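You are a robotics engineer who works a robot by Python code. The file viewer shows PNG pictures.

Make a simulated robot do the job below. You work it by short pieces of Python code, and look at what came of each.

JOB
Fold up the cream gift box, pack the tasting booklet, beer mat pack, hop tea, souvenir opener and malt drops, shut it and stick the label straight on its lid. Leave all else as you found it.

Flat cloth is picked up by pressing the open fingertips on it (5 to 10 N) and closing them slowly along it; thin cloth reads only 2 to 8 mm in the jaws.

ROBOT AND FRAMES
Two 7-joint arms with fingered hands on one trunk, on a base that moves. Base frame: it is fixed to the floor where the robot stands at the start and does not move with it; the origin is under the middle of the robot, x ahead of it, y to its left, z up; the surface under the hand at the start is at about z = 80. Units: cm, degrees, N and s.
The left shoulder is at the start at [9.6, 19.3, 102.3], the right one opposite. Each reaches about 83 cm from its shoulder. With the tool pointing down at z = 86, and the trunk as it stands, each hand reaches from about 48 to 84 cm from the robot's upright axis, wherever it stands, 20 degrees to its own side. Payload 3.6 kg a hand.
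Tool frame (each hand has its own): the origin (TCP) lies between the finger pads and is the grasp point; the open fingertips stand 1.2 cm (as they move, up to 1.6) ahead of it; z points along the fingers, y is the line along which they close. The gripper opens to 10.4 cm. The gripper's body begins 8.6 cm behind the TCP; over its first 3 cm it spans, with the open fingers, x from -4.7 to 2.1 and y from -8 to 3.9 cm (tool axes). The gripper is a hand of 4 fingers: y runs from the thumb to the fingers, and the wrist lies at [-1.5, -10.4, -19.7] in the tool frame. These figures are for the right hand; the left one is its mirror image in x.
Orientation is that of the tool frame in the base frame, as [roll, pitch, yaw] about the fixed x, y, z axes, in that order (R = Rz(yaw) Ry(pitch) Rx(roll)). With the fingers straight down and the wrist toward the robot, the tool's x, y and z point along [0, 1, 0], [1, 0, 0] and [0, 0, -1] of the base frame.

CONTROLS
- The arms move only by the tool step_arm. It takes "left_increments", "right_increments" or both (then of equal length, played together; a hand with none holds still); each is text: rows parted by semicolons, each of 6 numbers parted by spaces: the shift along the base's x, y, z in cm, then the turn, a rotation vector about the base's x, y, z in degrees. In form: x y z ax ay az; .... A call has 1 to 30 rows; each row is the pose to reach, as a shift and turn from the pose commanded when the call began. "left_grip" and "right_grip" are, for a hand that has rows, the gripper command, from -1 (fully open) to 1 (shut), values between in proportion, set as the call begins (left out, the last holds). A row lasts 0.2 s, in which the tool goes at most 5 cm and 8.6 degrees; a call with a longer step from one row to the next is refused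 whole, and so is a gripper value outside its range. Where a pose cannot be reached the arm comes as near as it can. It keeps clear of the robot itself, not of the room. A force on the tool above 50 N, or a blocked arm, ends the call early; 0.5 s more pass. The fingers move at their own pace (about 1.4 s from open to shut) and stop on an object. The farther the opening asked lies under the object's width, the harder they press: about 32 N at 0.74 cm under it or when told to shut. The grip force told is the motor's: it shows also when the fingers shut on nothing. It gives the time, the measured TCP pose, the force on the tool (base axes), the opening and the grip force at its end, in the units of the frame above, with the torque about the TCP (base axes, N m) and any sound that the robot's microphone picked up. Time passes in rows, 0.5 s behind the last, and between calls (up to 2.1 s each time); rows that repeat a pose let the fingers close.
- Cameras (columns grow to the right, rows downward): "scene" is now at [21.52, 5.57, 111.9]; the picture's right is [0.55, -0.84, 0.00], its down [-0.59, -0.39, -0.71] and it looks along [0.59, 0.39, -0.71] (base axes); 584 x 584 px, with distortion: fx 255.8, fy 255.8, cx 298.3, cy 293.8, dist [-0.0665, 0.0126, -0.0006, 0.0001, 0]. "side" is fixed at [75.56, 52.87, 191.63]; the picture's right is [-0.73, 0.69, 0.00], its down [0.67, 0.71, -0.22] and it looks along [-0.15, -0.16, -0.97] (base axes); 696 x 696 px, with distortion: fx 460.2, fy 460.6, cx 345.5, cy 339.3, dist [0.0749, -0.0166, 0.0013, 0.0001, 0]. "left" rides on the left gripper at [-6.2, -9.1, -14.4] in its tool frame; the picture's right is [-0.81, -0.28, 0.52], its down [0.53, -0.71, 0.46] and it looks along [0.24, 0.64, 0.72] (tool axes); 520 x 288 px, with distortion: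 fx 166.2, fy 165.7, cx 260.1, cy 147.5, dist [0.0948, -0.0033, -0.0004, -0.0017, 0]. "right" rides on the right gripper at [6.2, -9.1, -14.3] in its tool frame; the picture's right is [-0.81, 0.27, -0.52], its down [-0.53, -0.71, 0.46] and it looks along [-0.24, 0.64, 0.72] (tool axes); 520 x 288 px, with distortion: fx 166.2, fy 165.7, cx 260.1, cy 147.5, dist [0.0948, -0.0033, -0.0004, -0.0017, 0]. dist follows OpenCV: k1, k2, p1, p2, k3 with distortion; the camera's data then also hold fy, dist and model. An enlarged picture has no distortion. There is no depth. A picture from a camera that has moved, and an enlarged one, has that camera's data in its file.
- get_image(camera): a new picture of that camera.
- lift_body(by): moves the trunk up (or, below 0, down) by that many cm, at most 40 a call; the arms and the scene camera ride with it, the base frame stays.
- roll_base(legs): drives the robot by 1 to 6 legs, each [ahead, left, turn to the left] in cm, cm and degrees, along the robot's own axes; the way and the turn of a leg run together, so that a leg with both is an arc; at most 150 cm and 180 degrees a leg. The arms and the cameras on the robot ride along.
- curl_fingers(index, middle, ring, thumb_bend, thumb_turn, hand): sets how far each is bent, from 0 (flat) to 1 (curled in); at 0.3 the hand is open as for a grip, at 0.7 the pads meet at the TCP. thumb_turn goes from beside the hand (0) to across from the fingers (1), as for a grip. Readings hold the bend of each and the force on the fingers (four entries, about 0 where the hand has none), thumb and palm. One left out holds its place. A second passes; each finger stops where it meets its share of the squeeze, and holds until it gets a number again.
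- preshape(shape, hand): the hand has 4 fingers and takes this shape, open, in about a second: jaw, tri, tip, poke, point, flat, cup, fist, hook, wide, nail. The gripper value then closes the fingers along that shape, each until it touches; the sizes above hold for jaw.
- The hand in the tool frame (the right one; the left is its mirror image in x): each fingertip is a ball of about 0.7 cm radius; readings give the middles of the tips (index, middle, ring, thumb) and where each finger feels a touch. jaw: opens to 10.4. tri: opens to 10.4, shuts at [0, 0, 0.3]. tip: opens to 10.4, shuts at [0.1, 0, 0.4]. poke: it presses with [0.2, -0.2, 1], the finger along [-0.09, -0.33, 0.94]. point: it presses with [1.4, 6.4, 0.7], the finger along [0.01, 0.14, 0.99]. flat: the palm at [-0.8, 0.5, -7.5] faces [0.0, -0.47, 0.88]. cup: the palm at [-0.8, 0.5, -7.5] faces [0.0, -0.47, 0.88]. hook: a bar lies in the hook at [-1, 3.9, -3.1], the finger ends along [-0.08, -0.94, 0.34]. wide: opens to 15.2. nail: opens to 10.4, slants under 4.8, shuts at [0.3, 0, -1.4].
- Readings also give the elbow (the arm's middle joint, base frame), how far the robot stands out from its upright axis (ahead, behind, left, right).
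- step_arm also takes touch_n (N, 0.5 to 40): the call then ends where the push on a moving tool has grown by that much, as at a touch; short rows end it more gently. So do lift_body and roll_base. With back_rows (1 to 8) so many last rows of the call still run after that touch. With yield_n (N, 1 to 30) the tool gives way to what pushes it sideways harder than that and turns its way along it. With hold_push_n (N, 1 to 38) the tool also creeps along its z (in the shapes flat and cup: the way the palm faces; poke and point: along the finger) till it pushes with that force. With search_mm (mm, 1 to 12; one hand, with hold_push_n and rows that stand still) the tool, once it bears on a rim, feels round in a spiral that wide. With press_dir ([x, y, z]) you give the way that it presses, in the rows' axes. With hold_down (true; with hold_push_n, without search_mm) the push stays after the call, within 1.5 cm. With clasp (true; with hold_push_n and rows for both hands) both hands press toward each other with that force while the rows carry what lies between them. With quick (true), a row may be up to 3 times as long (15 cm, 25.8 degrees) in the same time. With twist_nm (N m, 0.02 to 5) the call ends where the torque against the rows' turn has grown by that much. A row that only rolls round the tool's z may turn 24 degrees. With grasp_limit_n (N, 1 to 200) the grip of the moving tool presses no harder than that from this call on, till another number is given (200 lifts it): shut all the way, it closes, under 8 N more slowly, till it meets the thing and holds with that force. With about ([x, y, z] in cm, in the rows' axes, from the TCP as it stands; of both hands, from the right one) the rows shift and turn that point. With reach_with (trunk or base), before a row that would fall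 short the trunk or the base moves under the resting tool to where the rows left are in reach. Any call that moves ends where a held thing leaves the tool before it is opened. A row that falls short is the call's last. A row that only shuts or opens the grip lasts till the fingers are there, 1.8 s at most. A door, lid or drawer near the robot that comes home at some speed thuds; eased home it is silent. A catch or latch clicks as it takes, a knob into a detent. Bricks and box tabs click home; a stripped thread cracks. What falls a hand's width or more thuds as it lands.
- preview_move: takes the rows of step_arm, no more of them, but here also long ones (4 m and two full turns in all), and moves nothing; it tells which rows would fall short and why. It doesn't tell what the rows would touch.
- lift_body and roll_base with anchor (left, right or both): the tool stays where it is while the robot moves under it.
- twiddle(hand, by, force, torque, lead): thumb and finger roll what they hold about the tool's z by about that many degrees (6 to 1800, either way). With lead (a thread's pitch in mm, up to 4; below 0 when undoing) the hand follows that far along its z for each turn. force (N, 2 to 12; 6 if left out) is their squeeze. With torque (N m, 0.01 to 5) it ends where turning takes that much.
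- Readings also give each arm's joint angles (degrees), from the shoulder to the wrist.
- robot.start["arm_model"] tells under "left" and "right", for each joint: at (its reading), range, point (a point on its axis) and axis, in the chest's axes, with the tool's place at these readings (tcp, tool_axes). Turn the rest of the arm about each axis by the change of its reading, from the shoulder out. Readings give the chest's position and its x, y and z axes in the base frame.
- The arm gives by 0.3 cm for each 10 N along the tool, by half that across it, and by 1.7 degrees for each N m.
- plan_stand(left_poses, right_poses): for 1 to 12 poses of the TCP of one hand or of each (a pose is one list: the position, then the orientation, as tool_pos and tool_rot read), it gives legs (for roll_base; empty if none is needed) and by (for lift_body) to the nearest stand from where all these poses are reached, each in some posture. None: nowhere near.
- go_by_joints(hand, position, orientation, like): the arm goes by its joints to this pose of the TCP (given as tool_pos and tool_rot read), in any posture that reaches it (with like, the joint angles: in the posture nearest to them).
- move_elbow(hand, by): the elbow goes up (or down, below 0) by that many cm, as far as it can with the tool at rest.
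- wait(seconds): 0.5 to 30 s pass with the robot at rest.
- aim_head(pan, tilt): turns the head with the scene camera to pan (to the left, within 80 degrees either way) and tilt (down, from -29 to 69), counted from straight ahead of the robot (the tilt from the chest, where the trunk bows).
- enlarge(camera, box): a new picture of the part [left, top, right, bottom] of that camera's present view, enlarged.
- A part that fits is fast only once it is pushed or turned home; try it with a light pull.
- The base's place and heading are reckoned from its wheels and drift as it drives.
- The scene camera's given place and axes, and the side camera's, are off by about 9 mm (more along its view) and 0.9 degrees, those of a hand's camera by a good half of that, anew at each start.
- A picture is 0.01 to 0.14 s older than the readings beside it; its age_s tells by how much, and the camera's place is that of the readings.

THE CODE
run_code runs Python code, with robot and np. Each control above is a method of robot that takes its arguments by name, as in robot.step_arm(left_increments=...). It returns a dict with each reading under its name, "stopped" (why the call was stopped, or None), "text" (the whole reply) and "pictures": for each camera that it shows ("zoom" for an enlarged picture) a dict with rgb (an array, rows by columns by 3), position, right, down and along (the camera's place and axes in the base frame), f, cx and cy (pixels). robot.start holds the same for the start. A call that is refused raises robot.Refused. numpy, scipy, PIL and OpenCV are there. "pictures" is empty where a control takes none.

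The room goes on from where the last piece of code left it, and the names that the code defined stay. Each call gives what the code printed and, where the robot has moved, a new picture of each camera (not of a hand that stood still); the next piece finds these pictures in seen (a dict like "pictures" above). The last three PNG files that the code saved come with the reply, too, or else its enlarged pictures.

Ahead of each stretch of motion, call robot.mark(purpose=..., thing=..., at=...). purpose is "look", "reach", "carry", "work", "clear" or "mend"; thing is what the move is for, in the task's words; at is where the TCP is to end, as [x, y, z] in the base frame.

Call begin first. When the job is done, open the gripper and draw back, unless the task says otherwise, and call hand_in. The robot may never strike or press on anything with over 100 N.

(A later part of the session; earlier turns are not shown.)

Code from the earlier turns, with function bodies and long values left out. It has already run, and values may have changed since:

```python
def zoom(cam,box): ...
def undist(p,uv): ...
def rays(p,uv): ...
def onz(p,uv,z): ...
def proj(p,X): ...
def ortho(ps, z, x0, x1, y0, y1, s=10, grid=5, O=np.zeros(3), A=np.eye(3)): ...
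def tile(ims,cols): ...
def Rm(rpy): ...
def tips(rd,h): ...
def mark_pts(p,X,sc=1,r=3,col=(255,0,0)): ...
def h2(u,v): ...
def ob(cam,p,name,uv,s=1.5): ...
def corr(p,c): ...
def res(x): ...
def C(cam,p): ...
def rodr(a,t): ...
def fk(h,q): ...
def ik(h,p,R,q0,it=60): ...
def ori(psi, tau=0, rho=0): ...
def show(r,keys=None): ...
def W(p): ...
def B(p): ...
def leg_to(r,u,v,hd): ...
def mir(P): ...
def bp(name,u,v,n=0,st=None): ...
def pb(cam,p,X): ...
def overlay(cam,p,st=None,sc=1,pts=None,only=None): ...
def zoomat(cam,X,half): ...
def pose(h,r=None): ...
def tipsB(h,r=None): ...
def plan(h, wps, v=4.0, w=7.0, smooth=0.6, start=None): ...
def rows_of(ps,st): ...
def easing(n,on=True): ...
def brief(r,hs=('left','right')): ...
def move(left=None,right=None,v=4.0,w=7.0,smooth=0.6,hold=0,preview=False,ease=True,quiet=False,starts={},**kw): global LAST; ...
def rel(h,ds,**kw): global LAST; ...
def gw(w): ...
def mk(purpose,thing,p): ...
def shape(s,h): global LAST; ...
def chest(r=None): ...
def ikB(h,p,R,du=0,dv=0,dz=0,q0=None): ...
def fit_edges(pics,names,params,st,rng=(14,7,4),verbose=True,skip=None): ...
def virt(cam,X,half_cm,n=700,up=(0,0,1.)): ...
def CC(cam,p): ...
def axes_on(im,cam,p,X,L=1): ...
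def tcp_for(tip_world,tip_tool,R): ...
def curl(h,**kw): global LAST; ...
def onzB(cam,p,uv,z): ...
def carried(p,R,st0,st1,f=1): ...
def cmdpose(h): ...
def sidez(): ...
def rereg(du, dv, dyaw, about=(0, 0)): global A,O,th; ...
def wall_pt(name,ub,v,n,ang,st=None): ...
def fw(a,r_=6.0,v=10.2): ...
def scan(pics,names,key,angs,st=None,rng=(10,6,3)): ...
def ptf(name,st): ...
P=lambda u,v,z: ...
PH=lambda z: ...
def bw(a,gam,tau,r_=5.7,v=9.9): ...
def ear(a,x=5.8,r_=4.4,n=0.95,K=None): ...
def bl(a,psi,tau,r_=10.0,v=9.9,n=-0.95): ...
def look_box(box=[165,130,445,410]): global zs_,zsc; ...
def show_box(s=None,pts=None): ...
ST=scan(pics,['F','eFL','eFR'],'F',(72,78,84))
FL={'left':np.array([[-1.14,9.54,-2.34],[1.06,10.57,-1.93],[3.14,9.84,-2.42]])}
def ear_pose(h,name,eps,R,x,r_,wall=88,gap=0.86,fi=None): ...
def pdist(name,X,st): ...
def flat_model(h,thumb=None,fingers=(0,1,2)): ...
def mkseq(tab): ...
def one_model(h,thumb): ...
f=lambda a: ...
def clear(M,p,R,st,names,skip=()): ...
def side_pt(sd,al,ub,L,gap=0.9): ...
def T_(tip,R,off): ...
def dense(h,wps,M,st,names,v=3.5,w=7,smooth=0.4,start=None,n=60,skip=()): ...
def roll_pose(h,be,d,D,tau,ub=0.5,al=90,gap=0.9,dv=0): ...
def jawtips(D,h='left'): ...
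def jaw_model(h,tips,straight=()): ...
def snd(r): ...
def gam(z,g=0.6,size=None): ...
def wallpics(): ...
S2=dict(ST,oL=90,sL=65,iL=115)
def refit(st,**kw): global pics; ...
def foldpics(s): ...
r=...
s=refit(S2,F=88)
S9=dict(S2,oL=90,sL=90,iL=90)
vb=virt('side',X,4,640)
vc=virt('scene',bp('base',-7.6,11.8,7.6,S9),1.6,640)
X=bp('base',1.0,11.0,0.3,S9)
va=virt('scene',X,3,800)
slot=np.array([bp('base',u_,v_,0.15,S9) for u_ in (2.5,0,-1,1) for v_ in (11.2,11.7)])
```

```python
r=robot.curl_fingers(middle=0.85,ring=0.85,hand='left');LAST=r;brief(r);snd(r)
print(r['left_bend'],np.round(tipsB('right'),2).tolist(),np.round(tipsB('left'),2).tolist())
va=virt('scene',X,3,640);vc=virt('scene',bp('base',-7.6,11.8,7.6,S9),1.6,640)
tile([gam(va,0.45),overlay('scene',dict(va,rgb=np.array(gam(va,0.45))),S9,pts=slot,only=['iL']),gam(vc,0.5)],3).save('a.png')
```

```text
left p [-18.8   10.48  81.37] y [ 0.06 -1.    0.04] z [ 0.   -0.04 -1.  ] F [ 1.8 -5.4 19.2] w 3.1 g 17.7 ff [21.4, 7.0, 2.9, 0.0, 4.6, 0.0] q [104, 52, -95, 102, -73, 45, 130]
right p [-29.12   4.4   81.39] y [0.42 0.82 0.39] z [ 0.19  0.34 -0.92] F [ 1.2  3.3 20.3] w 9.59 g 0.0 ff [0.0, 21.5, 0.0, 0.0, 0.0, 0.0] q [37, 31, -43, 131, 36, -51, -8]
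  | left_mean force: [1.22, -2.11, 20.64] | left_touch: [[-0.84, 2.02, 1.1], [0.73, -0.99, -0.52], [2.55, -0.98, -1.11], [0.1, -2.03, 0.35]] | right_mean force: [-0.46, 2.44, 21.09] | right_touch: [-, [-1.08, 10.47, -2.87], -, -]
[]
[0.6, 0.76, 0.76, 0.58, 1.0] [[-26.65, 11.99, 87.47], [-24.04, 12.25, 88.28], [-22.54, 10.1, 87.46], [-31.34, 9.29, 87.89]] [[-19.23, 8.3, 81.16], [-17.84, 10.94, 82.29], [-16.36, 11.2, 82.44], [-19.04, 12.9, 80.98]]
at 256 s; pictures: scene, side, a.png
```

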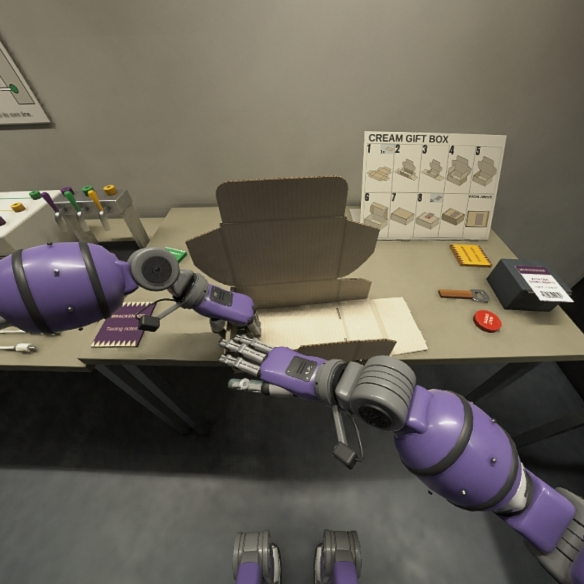

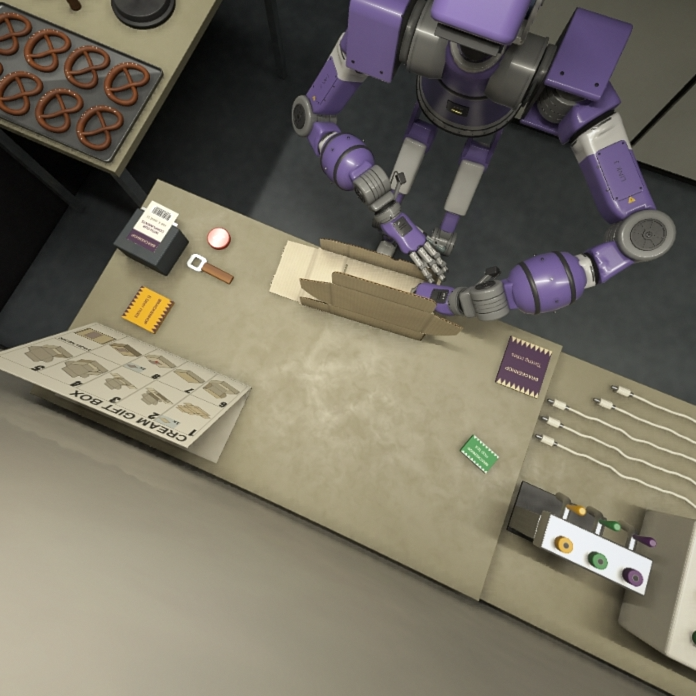

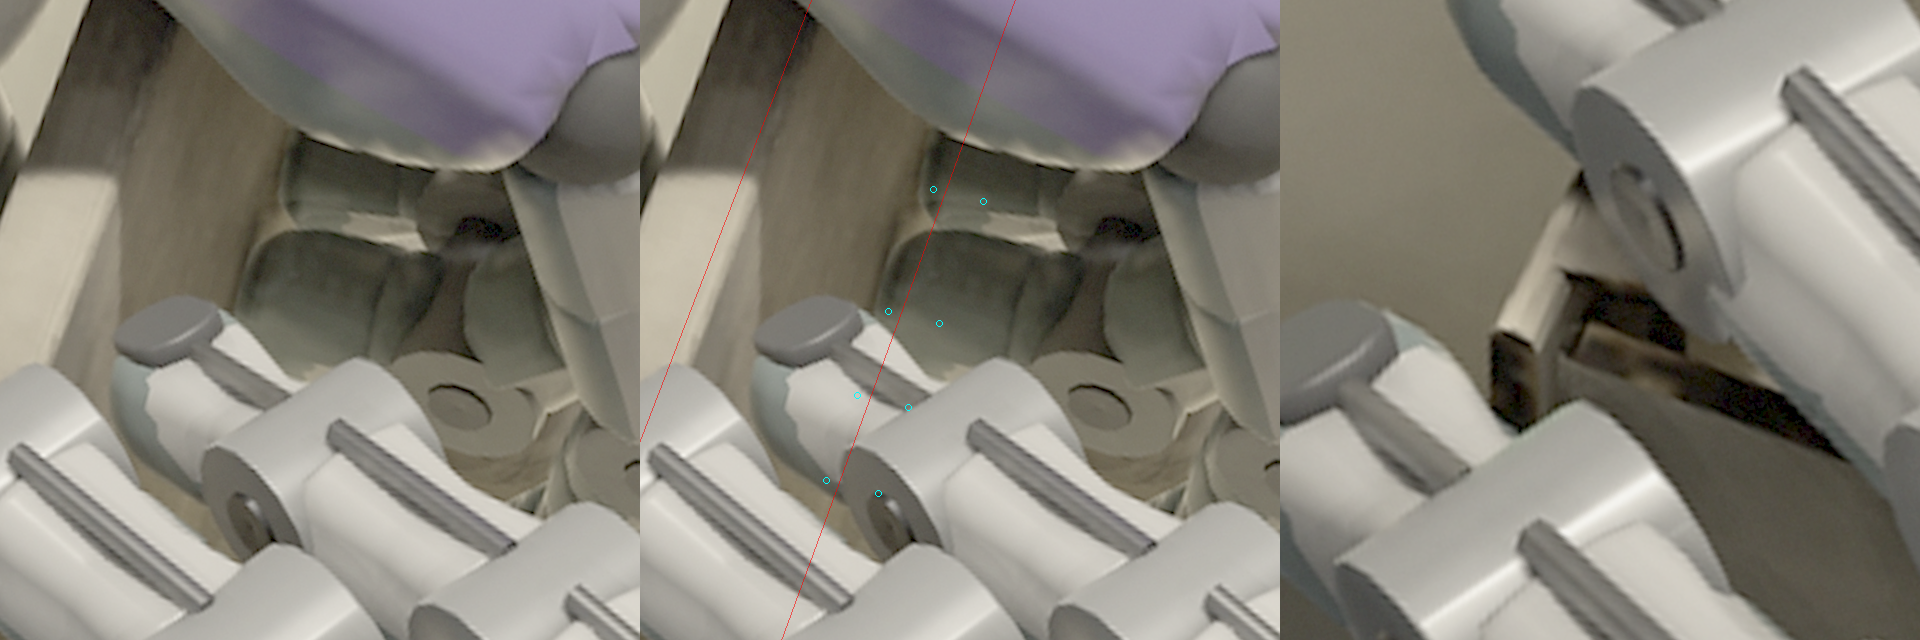

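```python
print([l for l in r['text'].split('\n') if not l.startswith(('left','right','chest','robot','trunk','head','stands'))])
r=robot.curl_fingers(middle=0.6,ring=0.6,hand='left');LAST=r;brief(r);snd(r)
print(r['left_bend'],np.round(tipsB('right'),2).tolist(),np.round(tipsB('left'),2).tolist())
va=virt('scene',X,3,640);vc=virt('scene',bp('base',-7.6,11.8,7.6,S9),1.6,640)
tile([gam(va,0.45),overlay('scene',dict(va,rgb=np.array(gam(va,0.45))),S9,pts=slot,only=['iL']),gam(vc,0.5)],3).save('a.png')
```

```text
['time_s: 255.8']
left p [-18.87  10.83  81.32] y [ 0.07 -1.    0.04] z [ 0.   -0.04 -1.  ] F [-1.   0.8 21.1] w 3.16 g 11.5 ff [20.9, 0.0, 0.1, 0.0, 1.7, 0.0] q [104, 53, -95, 102, -73, 45, 130]
right p [-29.     4.59  81.47] y [0.41 0.82 0.39] z [ 0.19  0.35 -0.92] F [ 0.7  3.7 22.2] w 9.59 g 0.0 ff [0.0, 21.7, 0.0, 0.0, 0.0, 0.0] q [37, 31, -43, 131, 36, -51, -8]
  | left_mean force: [1.07, -1.28, 20.4] | left_touch: [[-0.98, 2.44, 1.19], -, -, [-0.06, -1.6, 0.22]] | right_mean force: [-0.68, 3.59, 21.62] | right_touch: [-, [-1.17, 10.5, -2.7], -, -]
[]
[0.58, 0.59, 0.62, 0.59, 1.0] [[-26.54, 12.15, 87.58], [-23.97, 12.27, 88.31], [-22.42, 10.28, 87.56], [-31.22, 9.44, 87.99]] [[-19.34, 8.46, 81.04], [-17.99, 8.82, 81.07], [-16.57, 9.15, 81.5], [-19.05, 13.19, 80.9]]
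at 257 s; pictures: scene, side, a.png
```

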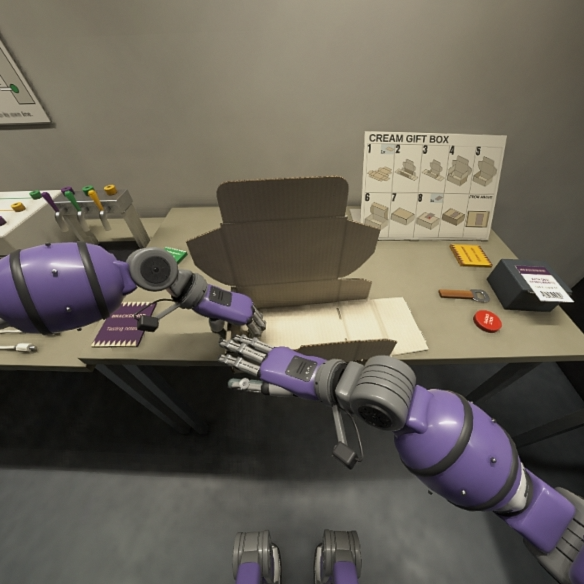

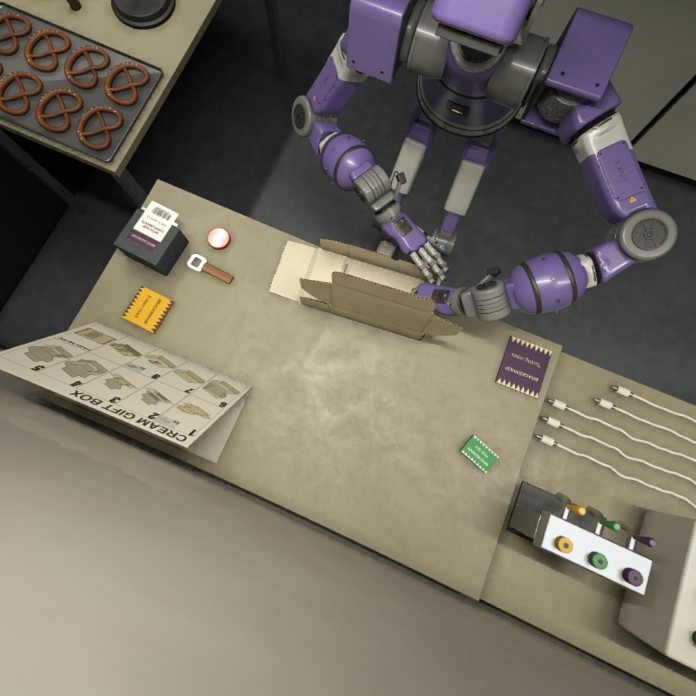

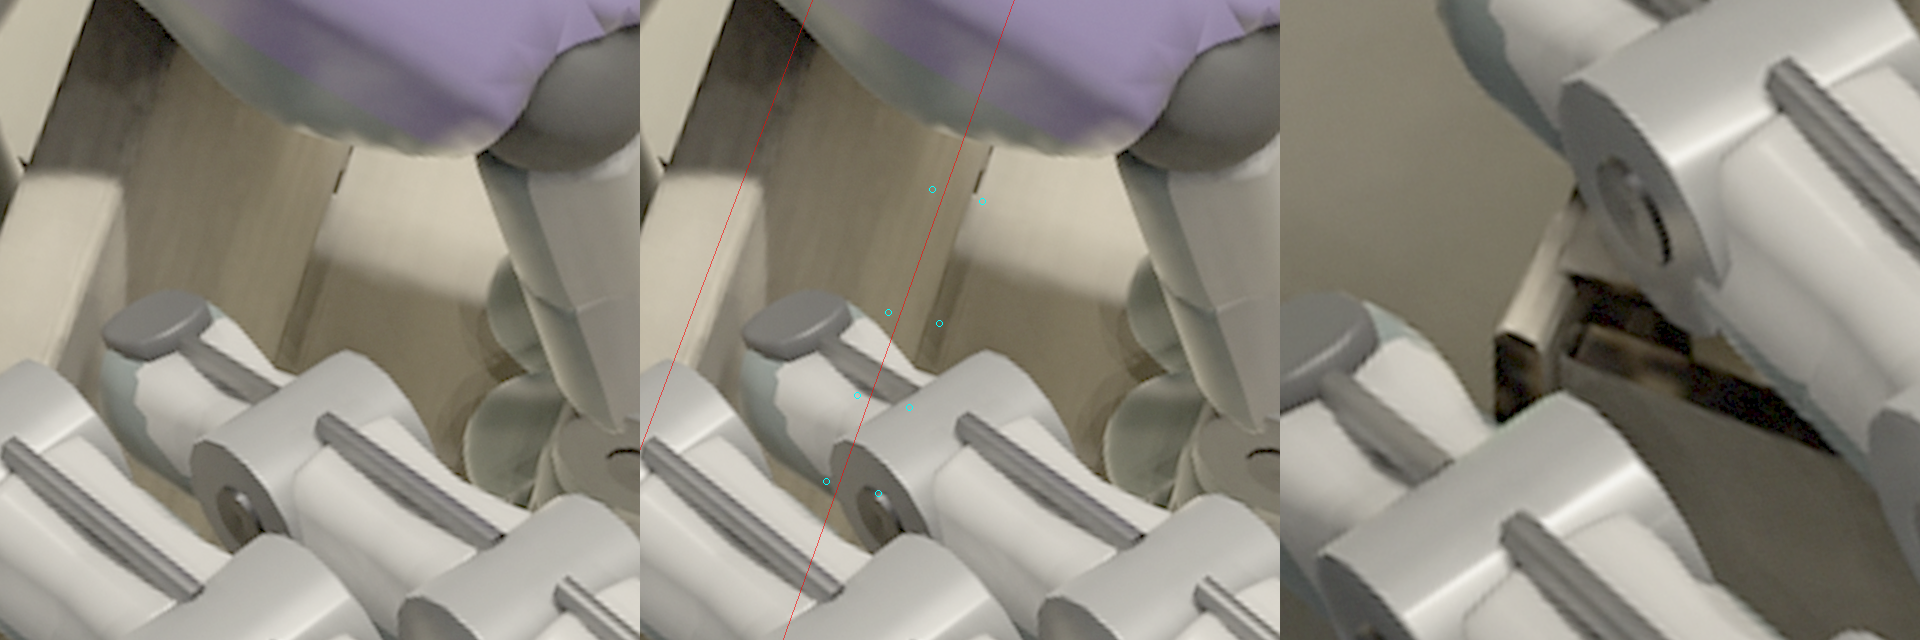

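```python
mk('clear','left inner wall of the gift box',[-31,-2,87])
r=rel('right',[(0,0,1.5),(0,-0.1,3.2),(-0.3,-0.8,5.0),(-0.8,-2.5,6.3),(-1.3,-5,7.0),(-1.5,-6.5,7.2)]);snd(r)
print(np.round(tipsB('right'),2).tolist())
s=refit(S2,F=88)
va=virt('scene',bp('base',-2.0,11.0,2.0,S9),5,640);vc=virt('scene',bp('base',-7.6,11.8,7.6,S9),1.6,640);vl=virt('left',bp('base',-6.0,11.8,7.3,s),3,640)
tile([gam(va,0.45),gam(vc,0.5),gam(vl,0.7)],3).save('a.png')
```

```text
right p [-30.89  -2.47  87.25] y [0.43 0.84 0.33] z [ 0.15  0.29 -0.95] F [-0.3 -0.3  0.1] w 9.59 g 0.2 ff [0.1, 0.0, 0.0, 0.0, 0.1, 0.0] q [38, 43, -32, 144, 48, -60, -2]
  | left_touch: [[-0.99, 2.51, 1.21], -, -, [-0.03, -1.56, 0.36]] | right joints allow a turn about the tool's z of: [0.0, -250.0]
[]
[[-28.16, 5.43, 92.78], [-25.66, 5.38, 92.49], [-24.05, 3.54, 92.69], [-32.82, 2.77, 93.56]]
{'u': -16.58, 'v': 0.15, 'yaw': 6.9, 'K': 87.75, 'lid': 2.83, 'F': 84.82} n 391 inl 323
at 258 s; pictures: scene, right, side, a.png
```

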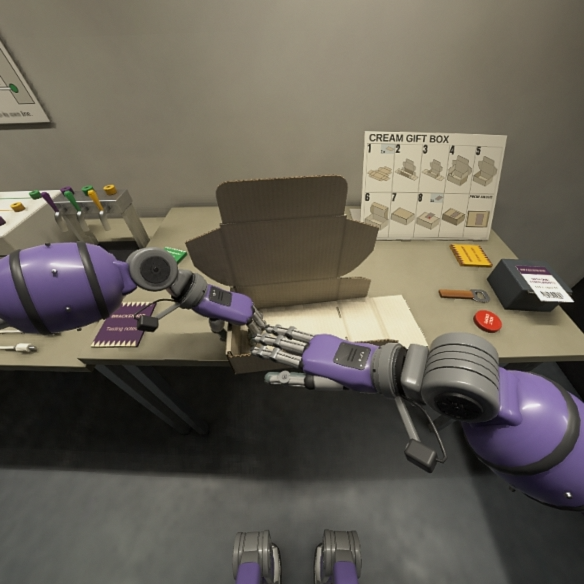

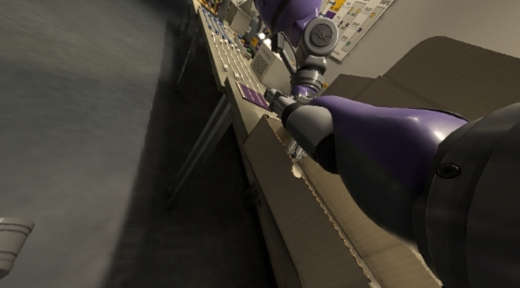

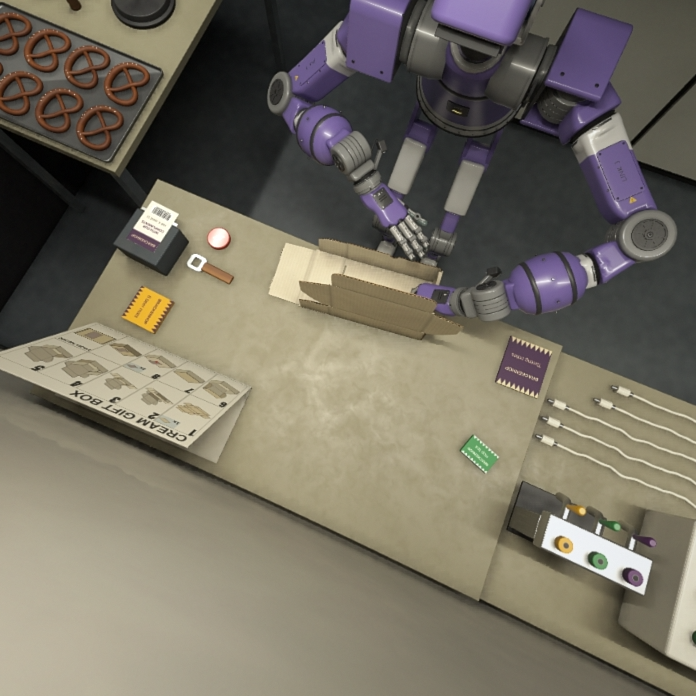

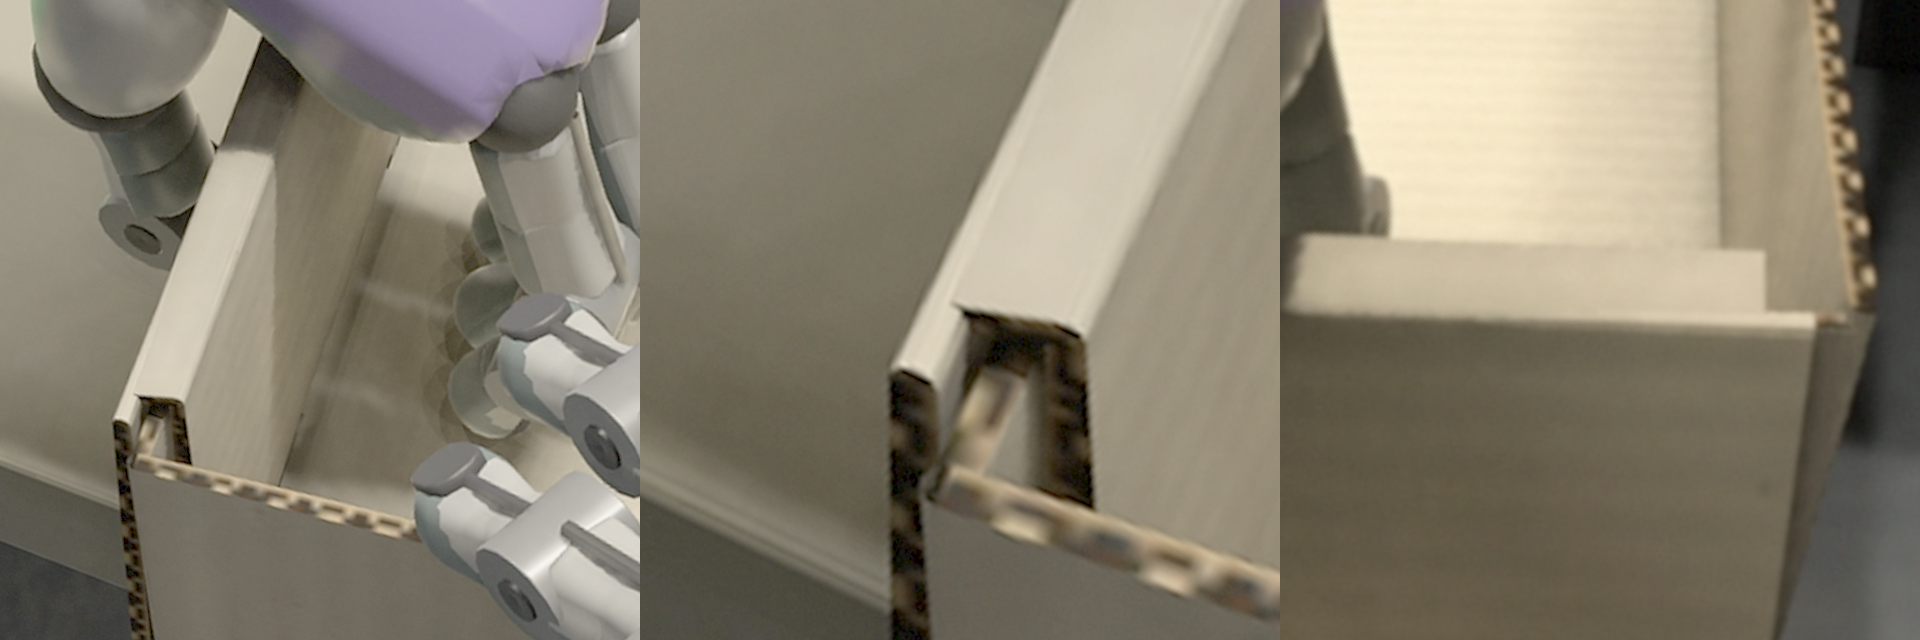

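```python
ST.update({k:s[k] for k in ('u','v','yaw','K','lid','F')});ST.update(oL=90,sL=85,iL=95,eFL=90,eKL=90)
c0=cmdpose('left');p0,R0=pose('left')
wc=bp('base',-0.85,11.78,0,ST);wc[2]=83.0
g1=(wc,ori(-90+ST['yaw']-1,1))
mk('reach','left wall of the gift box',wc)
r=move(left=[(p0+[0,0,0.6],R0),g1],v=1.0,smooth=0.2,starts={'left':c0})
r=rel('left',[(0,0,0),(0,0,0),(0,0,0)],left_grip=1,grasp_limit_n=15)
g2=(wc+[0.3,0.3,0.05],ori(-90-6.0,1))
mk('carry','gift box',g2[0])
r=move(left=[g2],v=1.0,w=2.0,starts={'left':g1})
s=refit(ST,u=-18.5,v=0.3,yaw=-4);s=refit(s);show_box(s)
```

```text
left cmd-meas [ 0.04  0.27 -1.15] [ 1.7 -0.8 -0.1] res 0.04
STOPPED: stopped in row 5 (left hand): the held thing left the tool; the commanded pose is now the measured one
left p [-18.75  10.79  82.02] y [ 0.07 -1.    0.04] z [-0.01 -0.04 -1.  ] F [-0.2  0.1  0.3] w 2.95 g 0.2 ff [0.0, 0.0, 0.0, 0.0, 0.4, 0.0] q [104, 53, -95, 103, -73, 46, 130]
right p [-30.76  -2.39  87.38] y [0.43 0.84 0.33] z [ 0.15  0.29 -0.95] F [-0.5  0.2  0.1] w 9.59 g 0.0 ff [0.0, 0.0, 0.1, 0.0, 0.1, 0.0] q [38, 43, -32, 144, 48, -60, -2]
  | left joints allow a turn about the tool's z of: [320.0, -20.0] | stopped in row 5 (left hand): the held thing left the tool; the commanded pose is now the measured one
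left p [-18.77  10.8   81.99] y [ 0.07 -1.    0.04] z [-0.01 -0.04 -1.  ] F [ 0.  -0.2 -0.4] w 0.37 g 14.7 ff [7.4, 3.8, 2.0, 0.0, 13.3, 0.0] q [104, 53, -95, 103, -73, 46, 130]
  | left_mean force: [-0.06, 0.07, -0.11] | left_touch: [[-0.47, 0.01, 0.23], [1.04, -0.05, 0.3], [2.71, -0.3, 0.01], [0.03, -1.02, 0.24]] | right_mean force: [-0.02, 0.15, -0.06] | left joints allow a turn about the tool's z of: [320.0, -20.0]
left p [-18.37  11.08  81.88] y [-0.13 -0.99  0.04] z [-0.02 -0.04 -1.  ] F [ 0.  -0.4 -0.6] w 0.38 g 15.5 ff [9.2, 3.3, 0.1, 0.1, 12.7, 0.1] q [103, 50, -92, 96, -66, 56, 115]
right p [-30.77  -2.38  87.34] y [0.43 0.84 0.32] z [ 0.15  0.29 -0.95] F [-0.8  0.9 -0.9] w 9.59 g 0.1 ff [0.1, 0.1, 0.0, 0.0, 0.0, 0.0] q [38, 43, -32, 144, 48, -60, -2]
  | left_touch: [[-0.52, 0.12, 0.41], [0.9, -0.18, 0.27], -, [0.0, -1.05, 0.25]] | left joints allow a turn about the tool's z of: [310.0, -30.0]
{'u': -18.68, 'v': 0.21, 'yaw': -5.73, 'K': 88.37, 'lid': -0.39, 'F': 87.14} n 91 inl 59
{'u': -18.72, 'v': 0.16, 'yaw': -6.31, 'K': 88.85, 'lid': -2.29, 'F': 87.39} n 107 inl 71
at 264 s; pictures: scene, left, side, a.png
```

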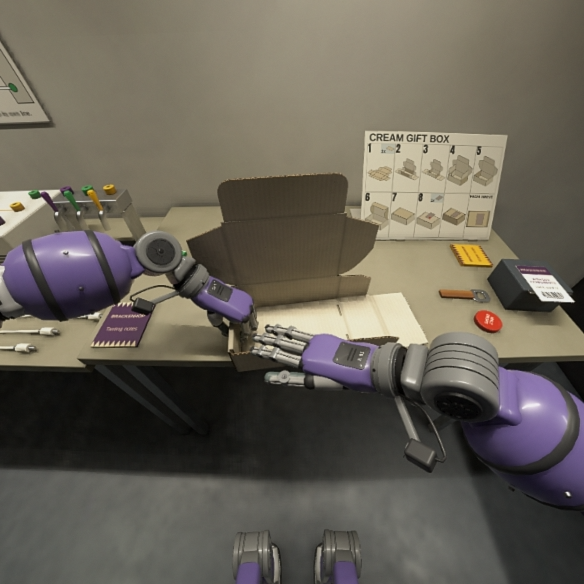

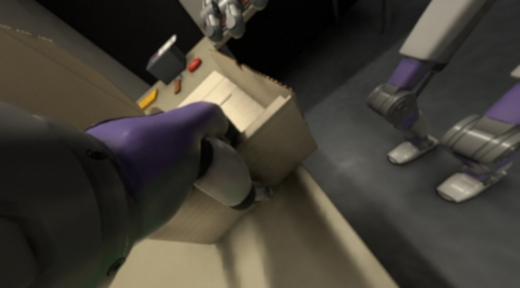

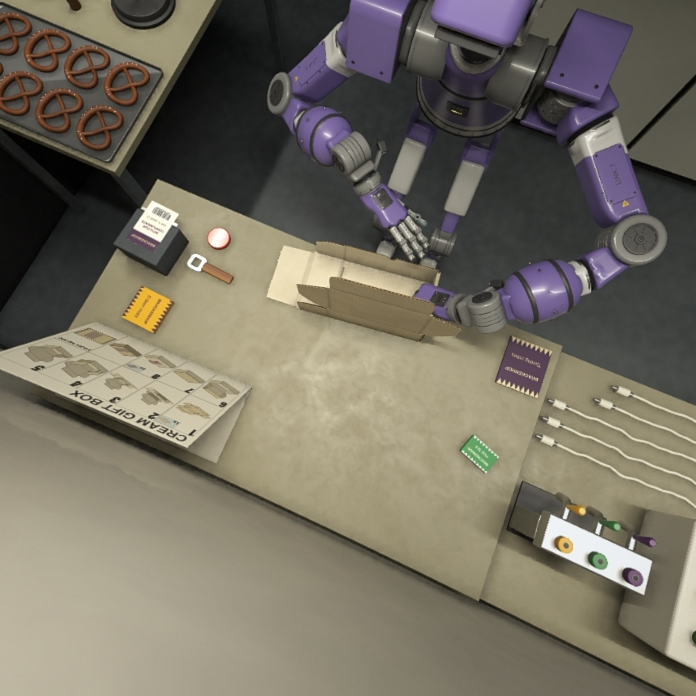

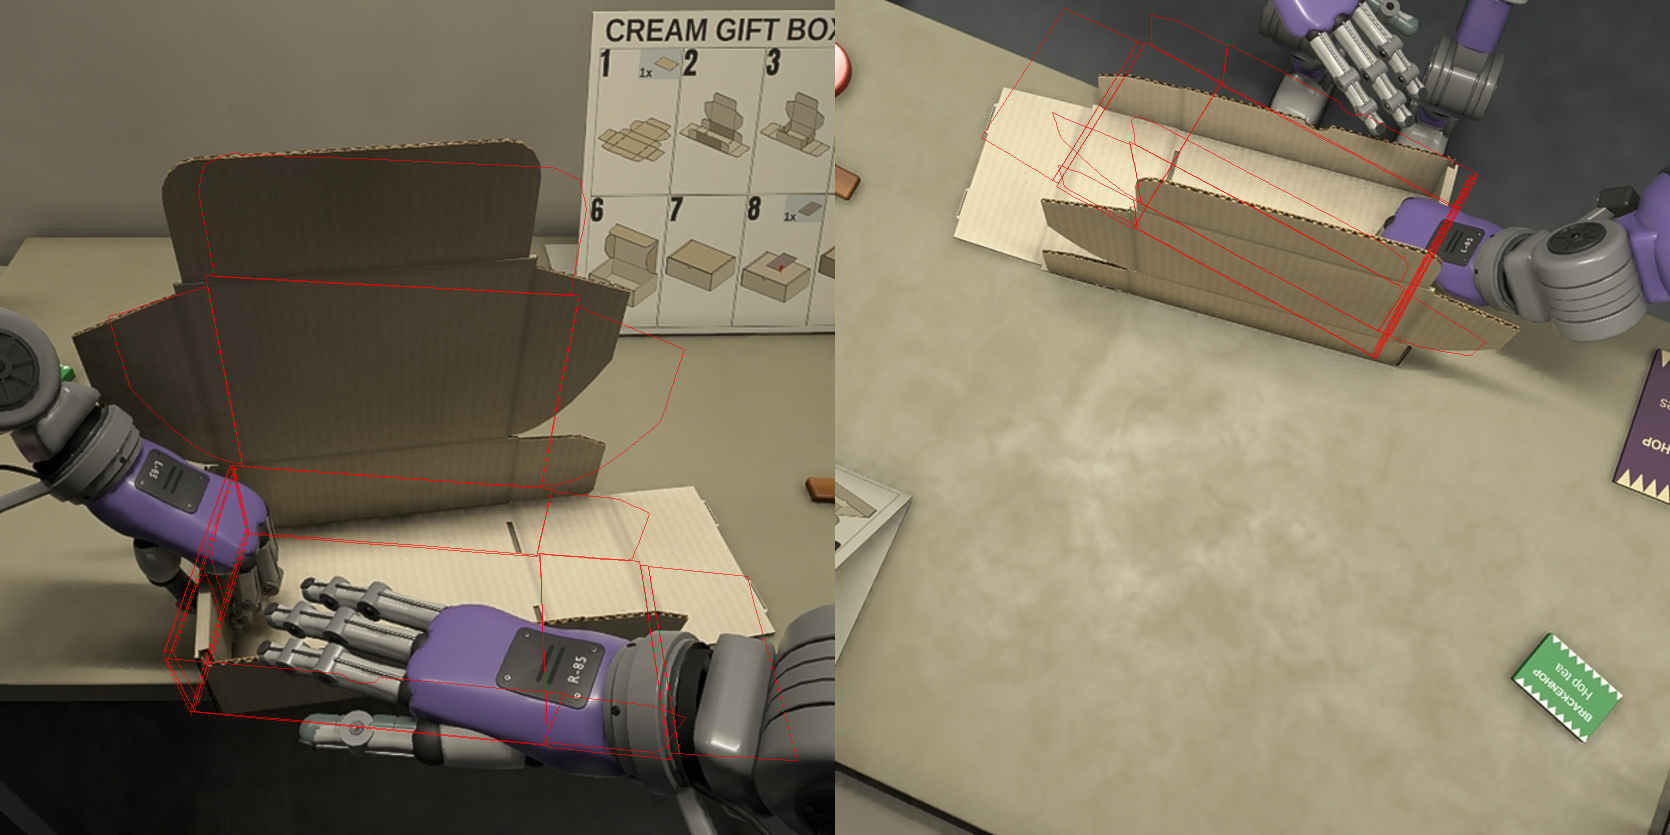

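```python
s=refit(ST,u=-16.0,v=-0.4,yaw=7.6,F=85);s=refit(s);show_box(s)
ST.update({k:s[k] for k in ('u','v','yaw','K','lid','F')})
piv=tipsB('left')[[0,3]].mean(0);print(piv)
def turned(st,dy,piv):
    c=np.array([st['u'],st['v'],0])-piv*[1,1,0];c=Rm([0,0,dy])@c+piv*[1,1,0]
    return dict(st,u=c[0],v=c[1],yaw=st['yaw']+dy)
tr=FL['right'][0];MR1=one_model('right',np.array([0.69,-0.21,-4.1]))
SE=turned(ST,-4.5-ST['yaw'],piv);print({k:round(SE[k],2) for k in ('u','v','yaw')},bp('iR',-7.4,-24,0,SE))
def inF(st,gap,z=5.6,vb=-6.0): return bp('F',-7.85-z,vb,gap,st)
hook=[T_(inF(ST,2.3)+[0,-0.5,6],ori(88,0),tr),T_(inF(ST,2.0),ori(99,-12),tr)]
pull=[T_(inF(ST,0.85),ori(99,-12),tr),T_(inF(SE,0.75),ori(88,-12),tr)]
print(clear(MR1,*hook[1],ST,['F','eFR','eKR','dR','tab']));print(clear(MR1,*pull[0],ST,['F','eFR','tab']));print(clear(MR1,*pull[1],SE,['F','eFR','tab']))
r=move(right=hook+pull,preview=True)
```

```text
{'u': -15.98, 'v': -0.07, 'yaw': 7.41, 'K': 87.14, 'lid': 3.52, 'F': 84.83} n 389 inl 325
{'u': -15.98, 'v': -0.07, 'yaw': 7.42, 'K': 87.06, 'lid': 3.62, 'F': 84.85} n 385 inl 328
[-18.60340919  11.48259714  81.52874887]
{'u': np.float64(-18.43), 'v': np.float64(-0.36), 'yaw': np.float64(-4.5)} [-27.68560713 -23.70825218  80.25      ]
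{'F': '1.1 f0_0', 'eFR': '2.4 f0_6', 'eKR': '8.9 c2', 'dR': '7.6 wrist', 'tab': '2.8 c1'}
{'F': '-0.0 f0_0', 'eFR': '1.6 thumb', 'tab': '2.7 c1'}
{'F': '-0.1 f0_0', 'eFR': '1.6 thumb', 'tab': '2.7 c1'}
10 rows: every row is in reach
right fingertips at the last pose, as now bent (base frame): [[35.9, 24.9, 86.0], [37.7, 26.5, 85.2], [40.0, 26.7, 85.9], [34.4, 20.7, 89.0]]
at 264 s; pictures: scene, side, a.png
```

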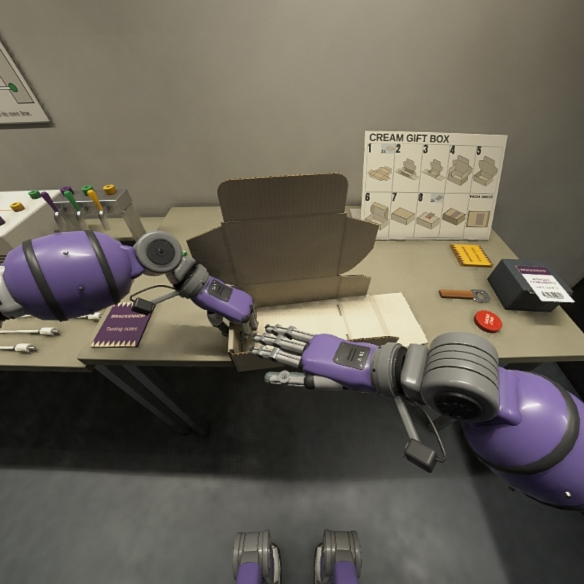

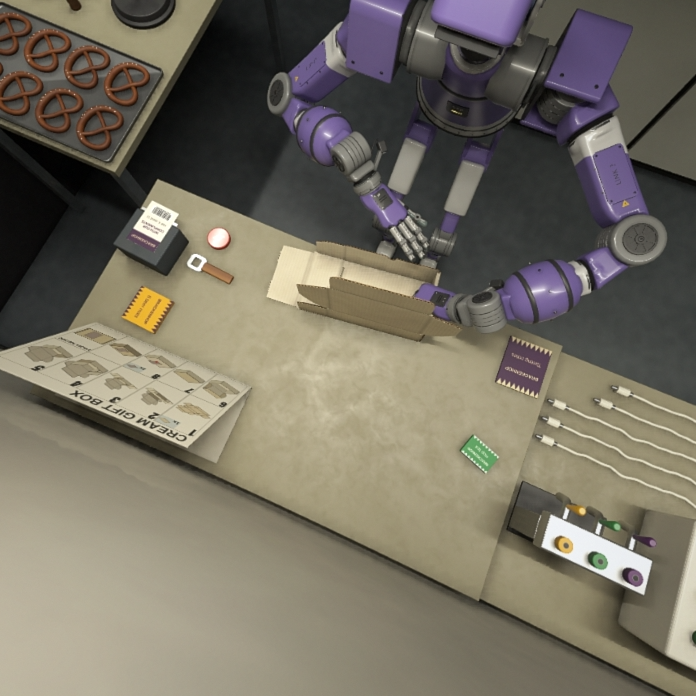

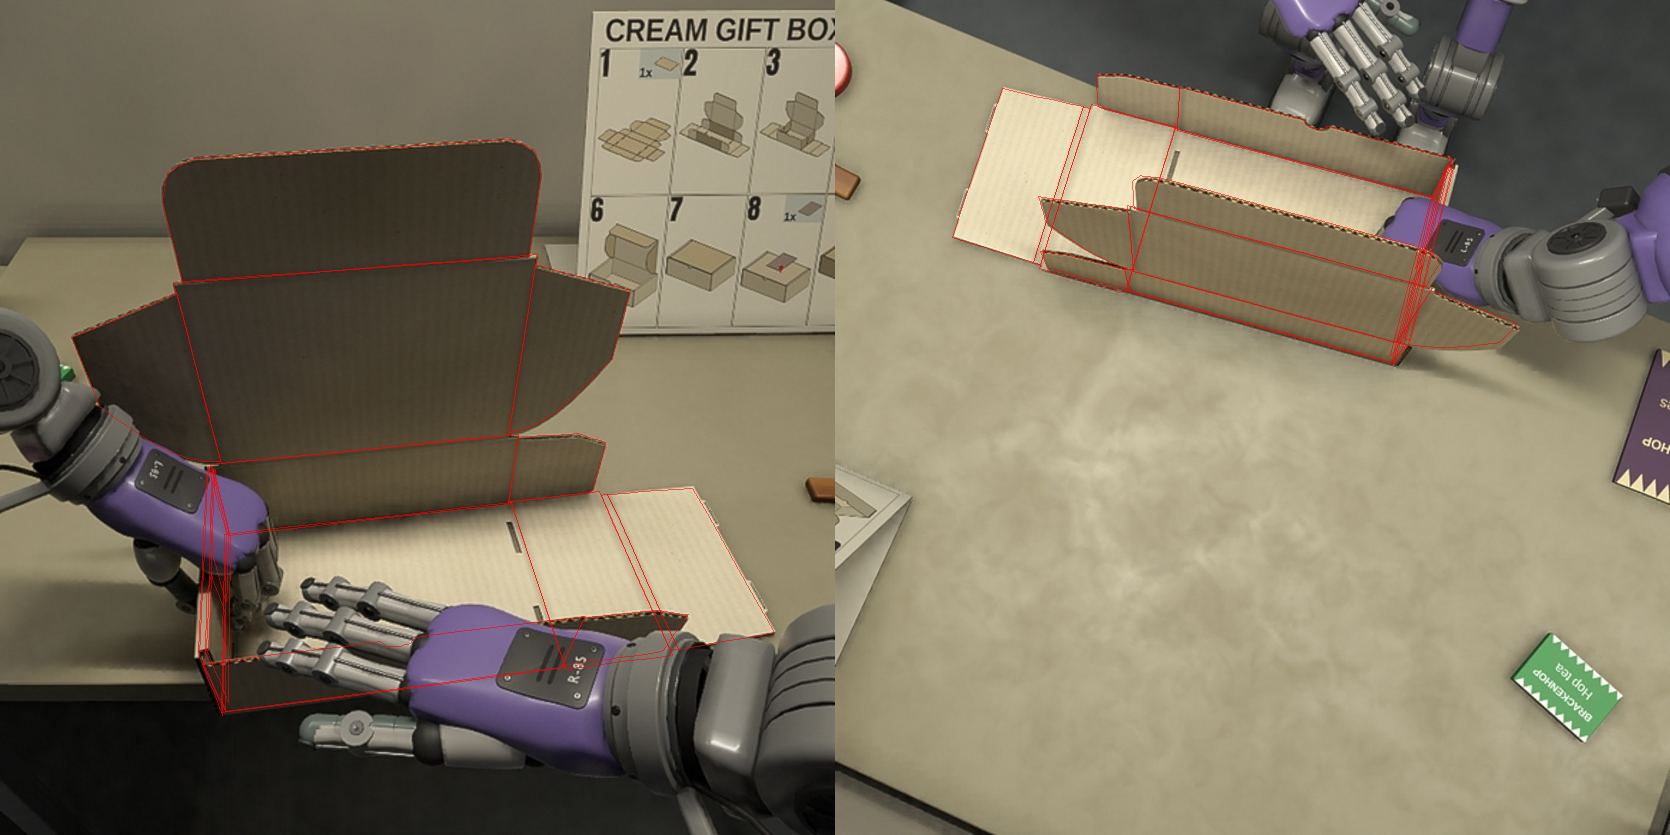

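```python
mk('reach','front wall of the gift box',hook[-1][0])
shape('poke','right');curl('right',index=0)
r=move(right=hook,v=2.5,w=6,smooth=0.4)
print(LAST['right_fingertips'],LAST['right_bend'])
mk('carry','gift box',pull[-1][0])
r=move(right=pull,v=0.9,w=3,smooth=0.1,touch_n=6)
s=refit(SE);s=refit(s);show_box(s)
```

```text
right poke [[0.26, 0.44, 0.44], [-0.9, -0.34, -4.06], [-2.49, -0.7, -5.25], [1.3, 0.12, -3.89]] [0.68, 0.89, 0.93, 1.0, 0.9] 0.0
right [[0.56, 0.46, 0.37], [-0.78, -0.34, -4.7], [-2.51, -0.76, -5.53], [0.72, -0.16, -3.96]] [0.68, 0.93, 0.95, 1.0, 1.0]
left p [-18.39  11.1   81.88] y [-0.13 -0.99  0.04] z [-0.02 -0.04 -1.  ] F [ 0.1 -1.1  0.8] w 0.37 g 14.8 ff [9.6, 2.6, 1.7, 0.0, 14.0, 0.1] q [103, 50, -92, 96, -66, 56, 115]
right p [-18.99 -16.32  85.62] y [-0.15  0.97 -0.2 ] z [ 0.03 -0.2  -0.98] F [0.  0.3 0.5] w 2.97 g 0.1 ff [0.0, 0.0, 0.1, 0.0, 0.0, 0.1] q [76, 43, -44, 103, 82, -93, -52]
  | left_touch: [[-0.59, 0.09, 0.43], [0.98, -0.16, 0.25], [2.61, -0.54, -0.09], [0.09, -0.96, 0.33]] | right joints allow a turn about the tool's z of: [110.0, -150.0]
[[0.56, 0.46, 0.37], [-0.78, -0.34, -4.7], [-2.51, -0.76, -5.53], [0.72, -0.16, -3.96]] [0.68, 0.93, 0.95, 1.0, 1.0]
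left p [-18.41  11.11  81.89] y [-0.13 -0.99  0.04] z [-0.02 -0.03 -1.  ] F [-0.7  0.2  0. ] w 0.31 g 15.1 ff [6.7, 2.1, 4.8, 0.0, 13.9, 0.0] q [103, 50, -92, 96, -66, 56, 115]
right p [-25.78 -15.61  85.75] y [ 0.04  0.98 -0.21] z [-0.   -0.21 -0.98] F [ 1.  -1.1  0.6] w 3.14 g 0.2 ff [0.4, 0.0, 0.1, 0.0, 0.0, 0.0] q [67, 50, -41, 123, 79, -88, -32]
  | left_touch: [[-0.57, 0.0, 0.3], [1.09, -0.13, 0.28], [2.68, -0.29, -0.01], [0.18, -1.02, 0.29]] | right_touch: [[1.43, 1.31, -1.7], -, -, -] | right joints allow a turn about the tool's z of: [90.0, -180.0]
{'u': -18.11, 'v': -0.26, 'yaw': -2.86, 'K': 86.91, 'lid': 3.62, 'F': 84.84} n 376 inl 305
{'u': -18.12, 'v': -0.25, 'yaw': -2.86, 'K': 86.75, 'lid': 3.82, 'F': 84.88} n 377 inl 309
at 272 s; pictures: scene, right, side, a.png
```

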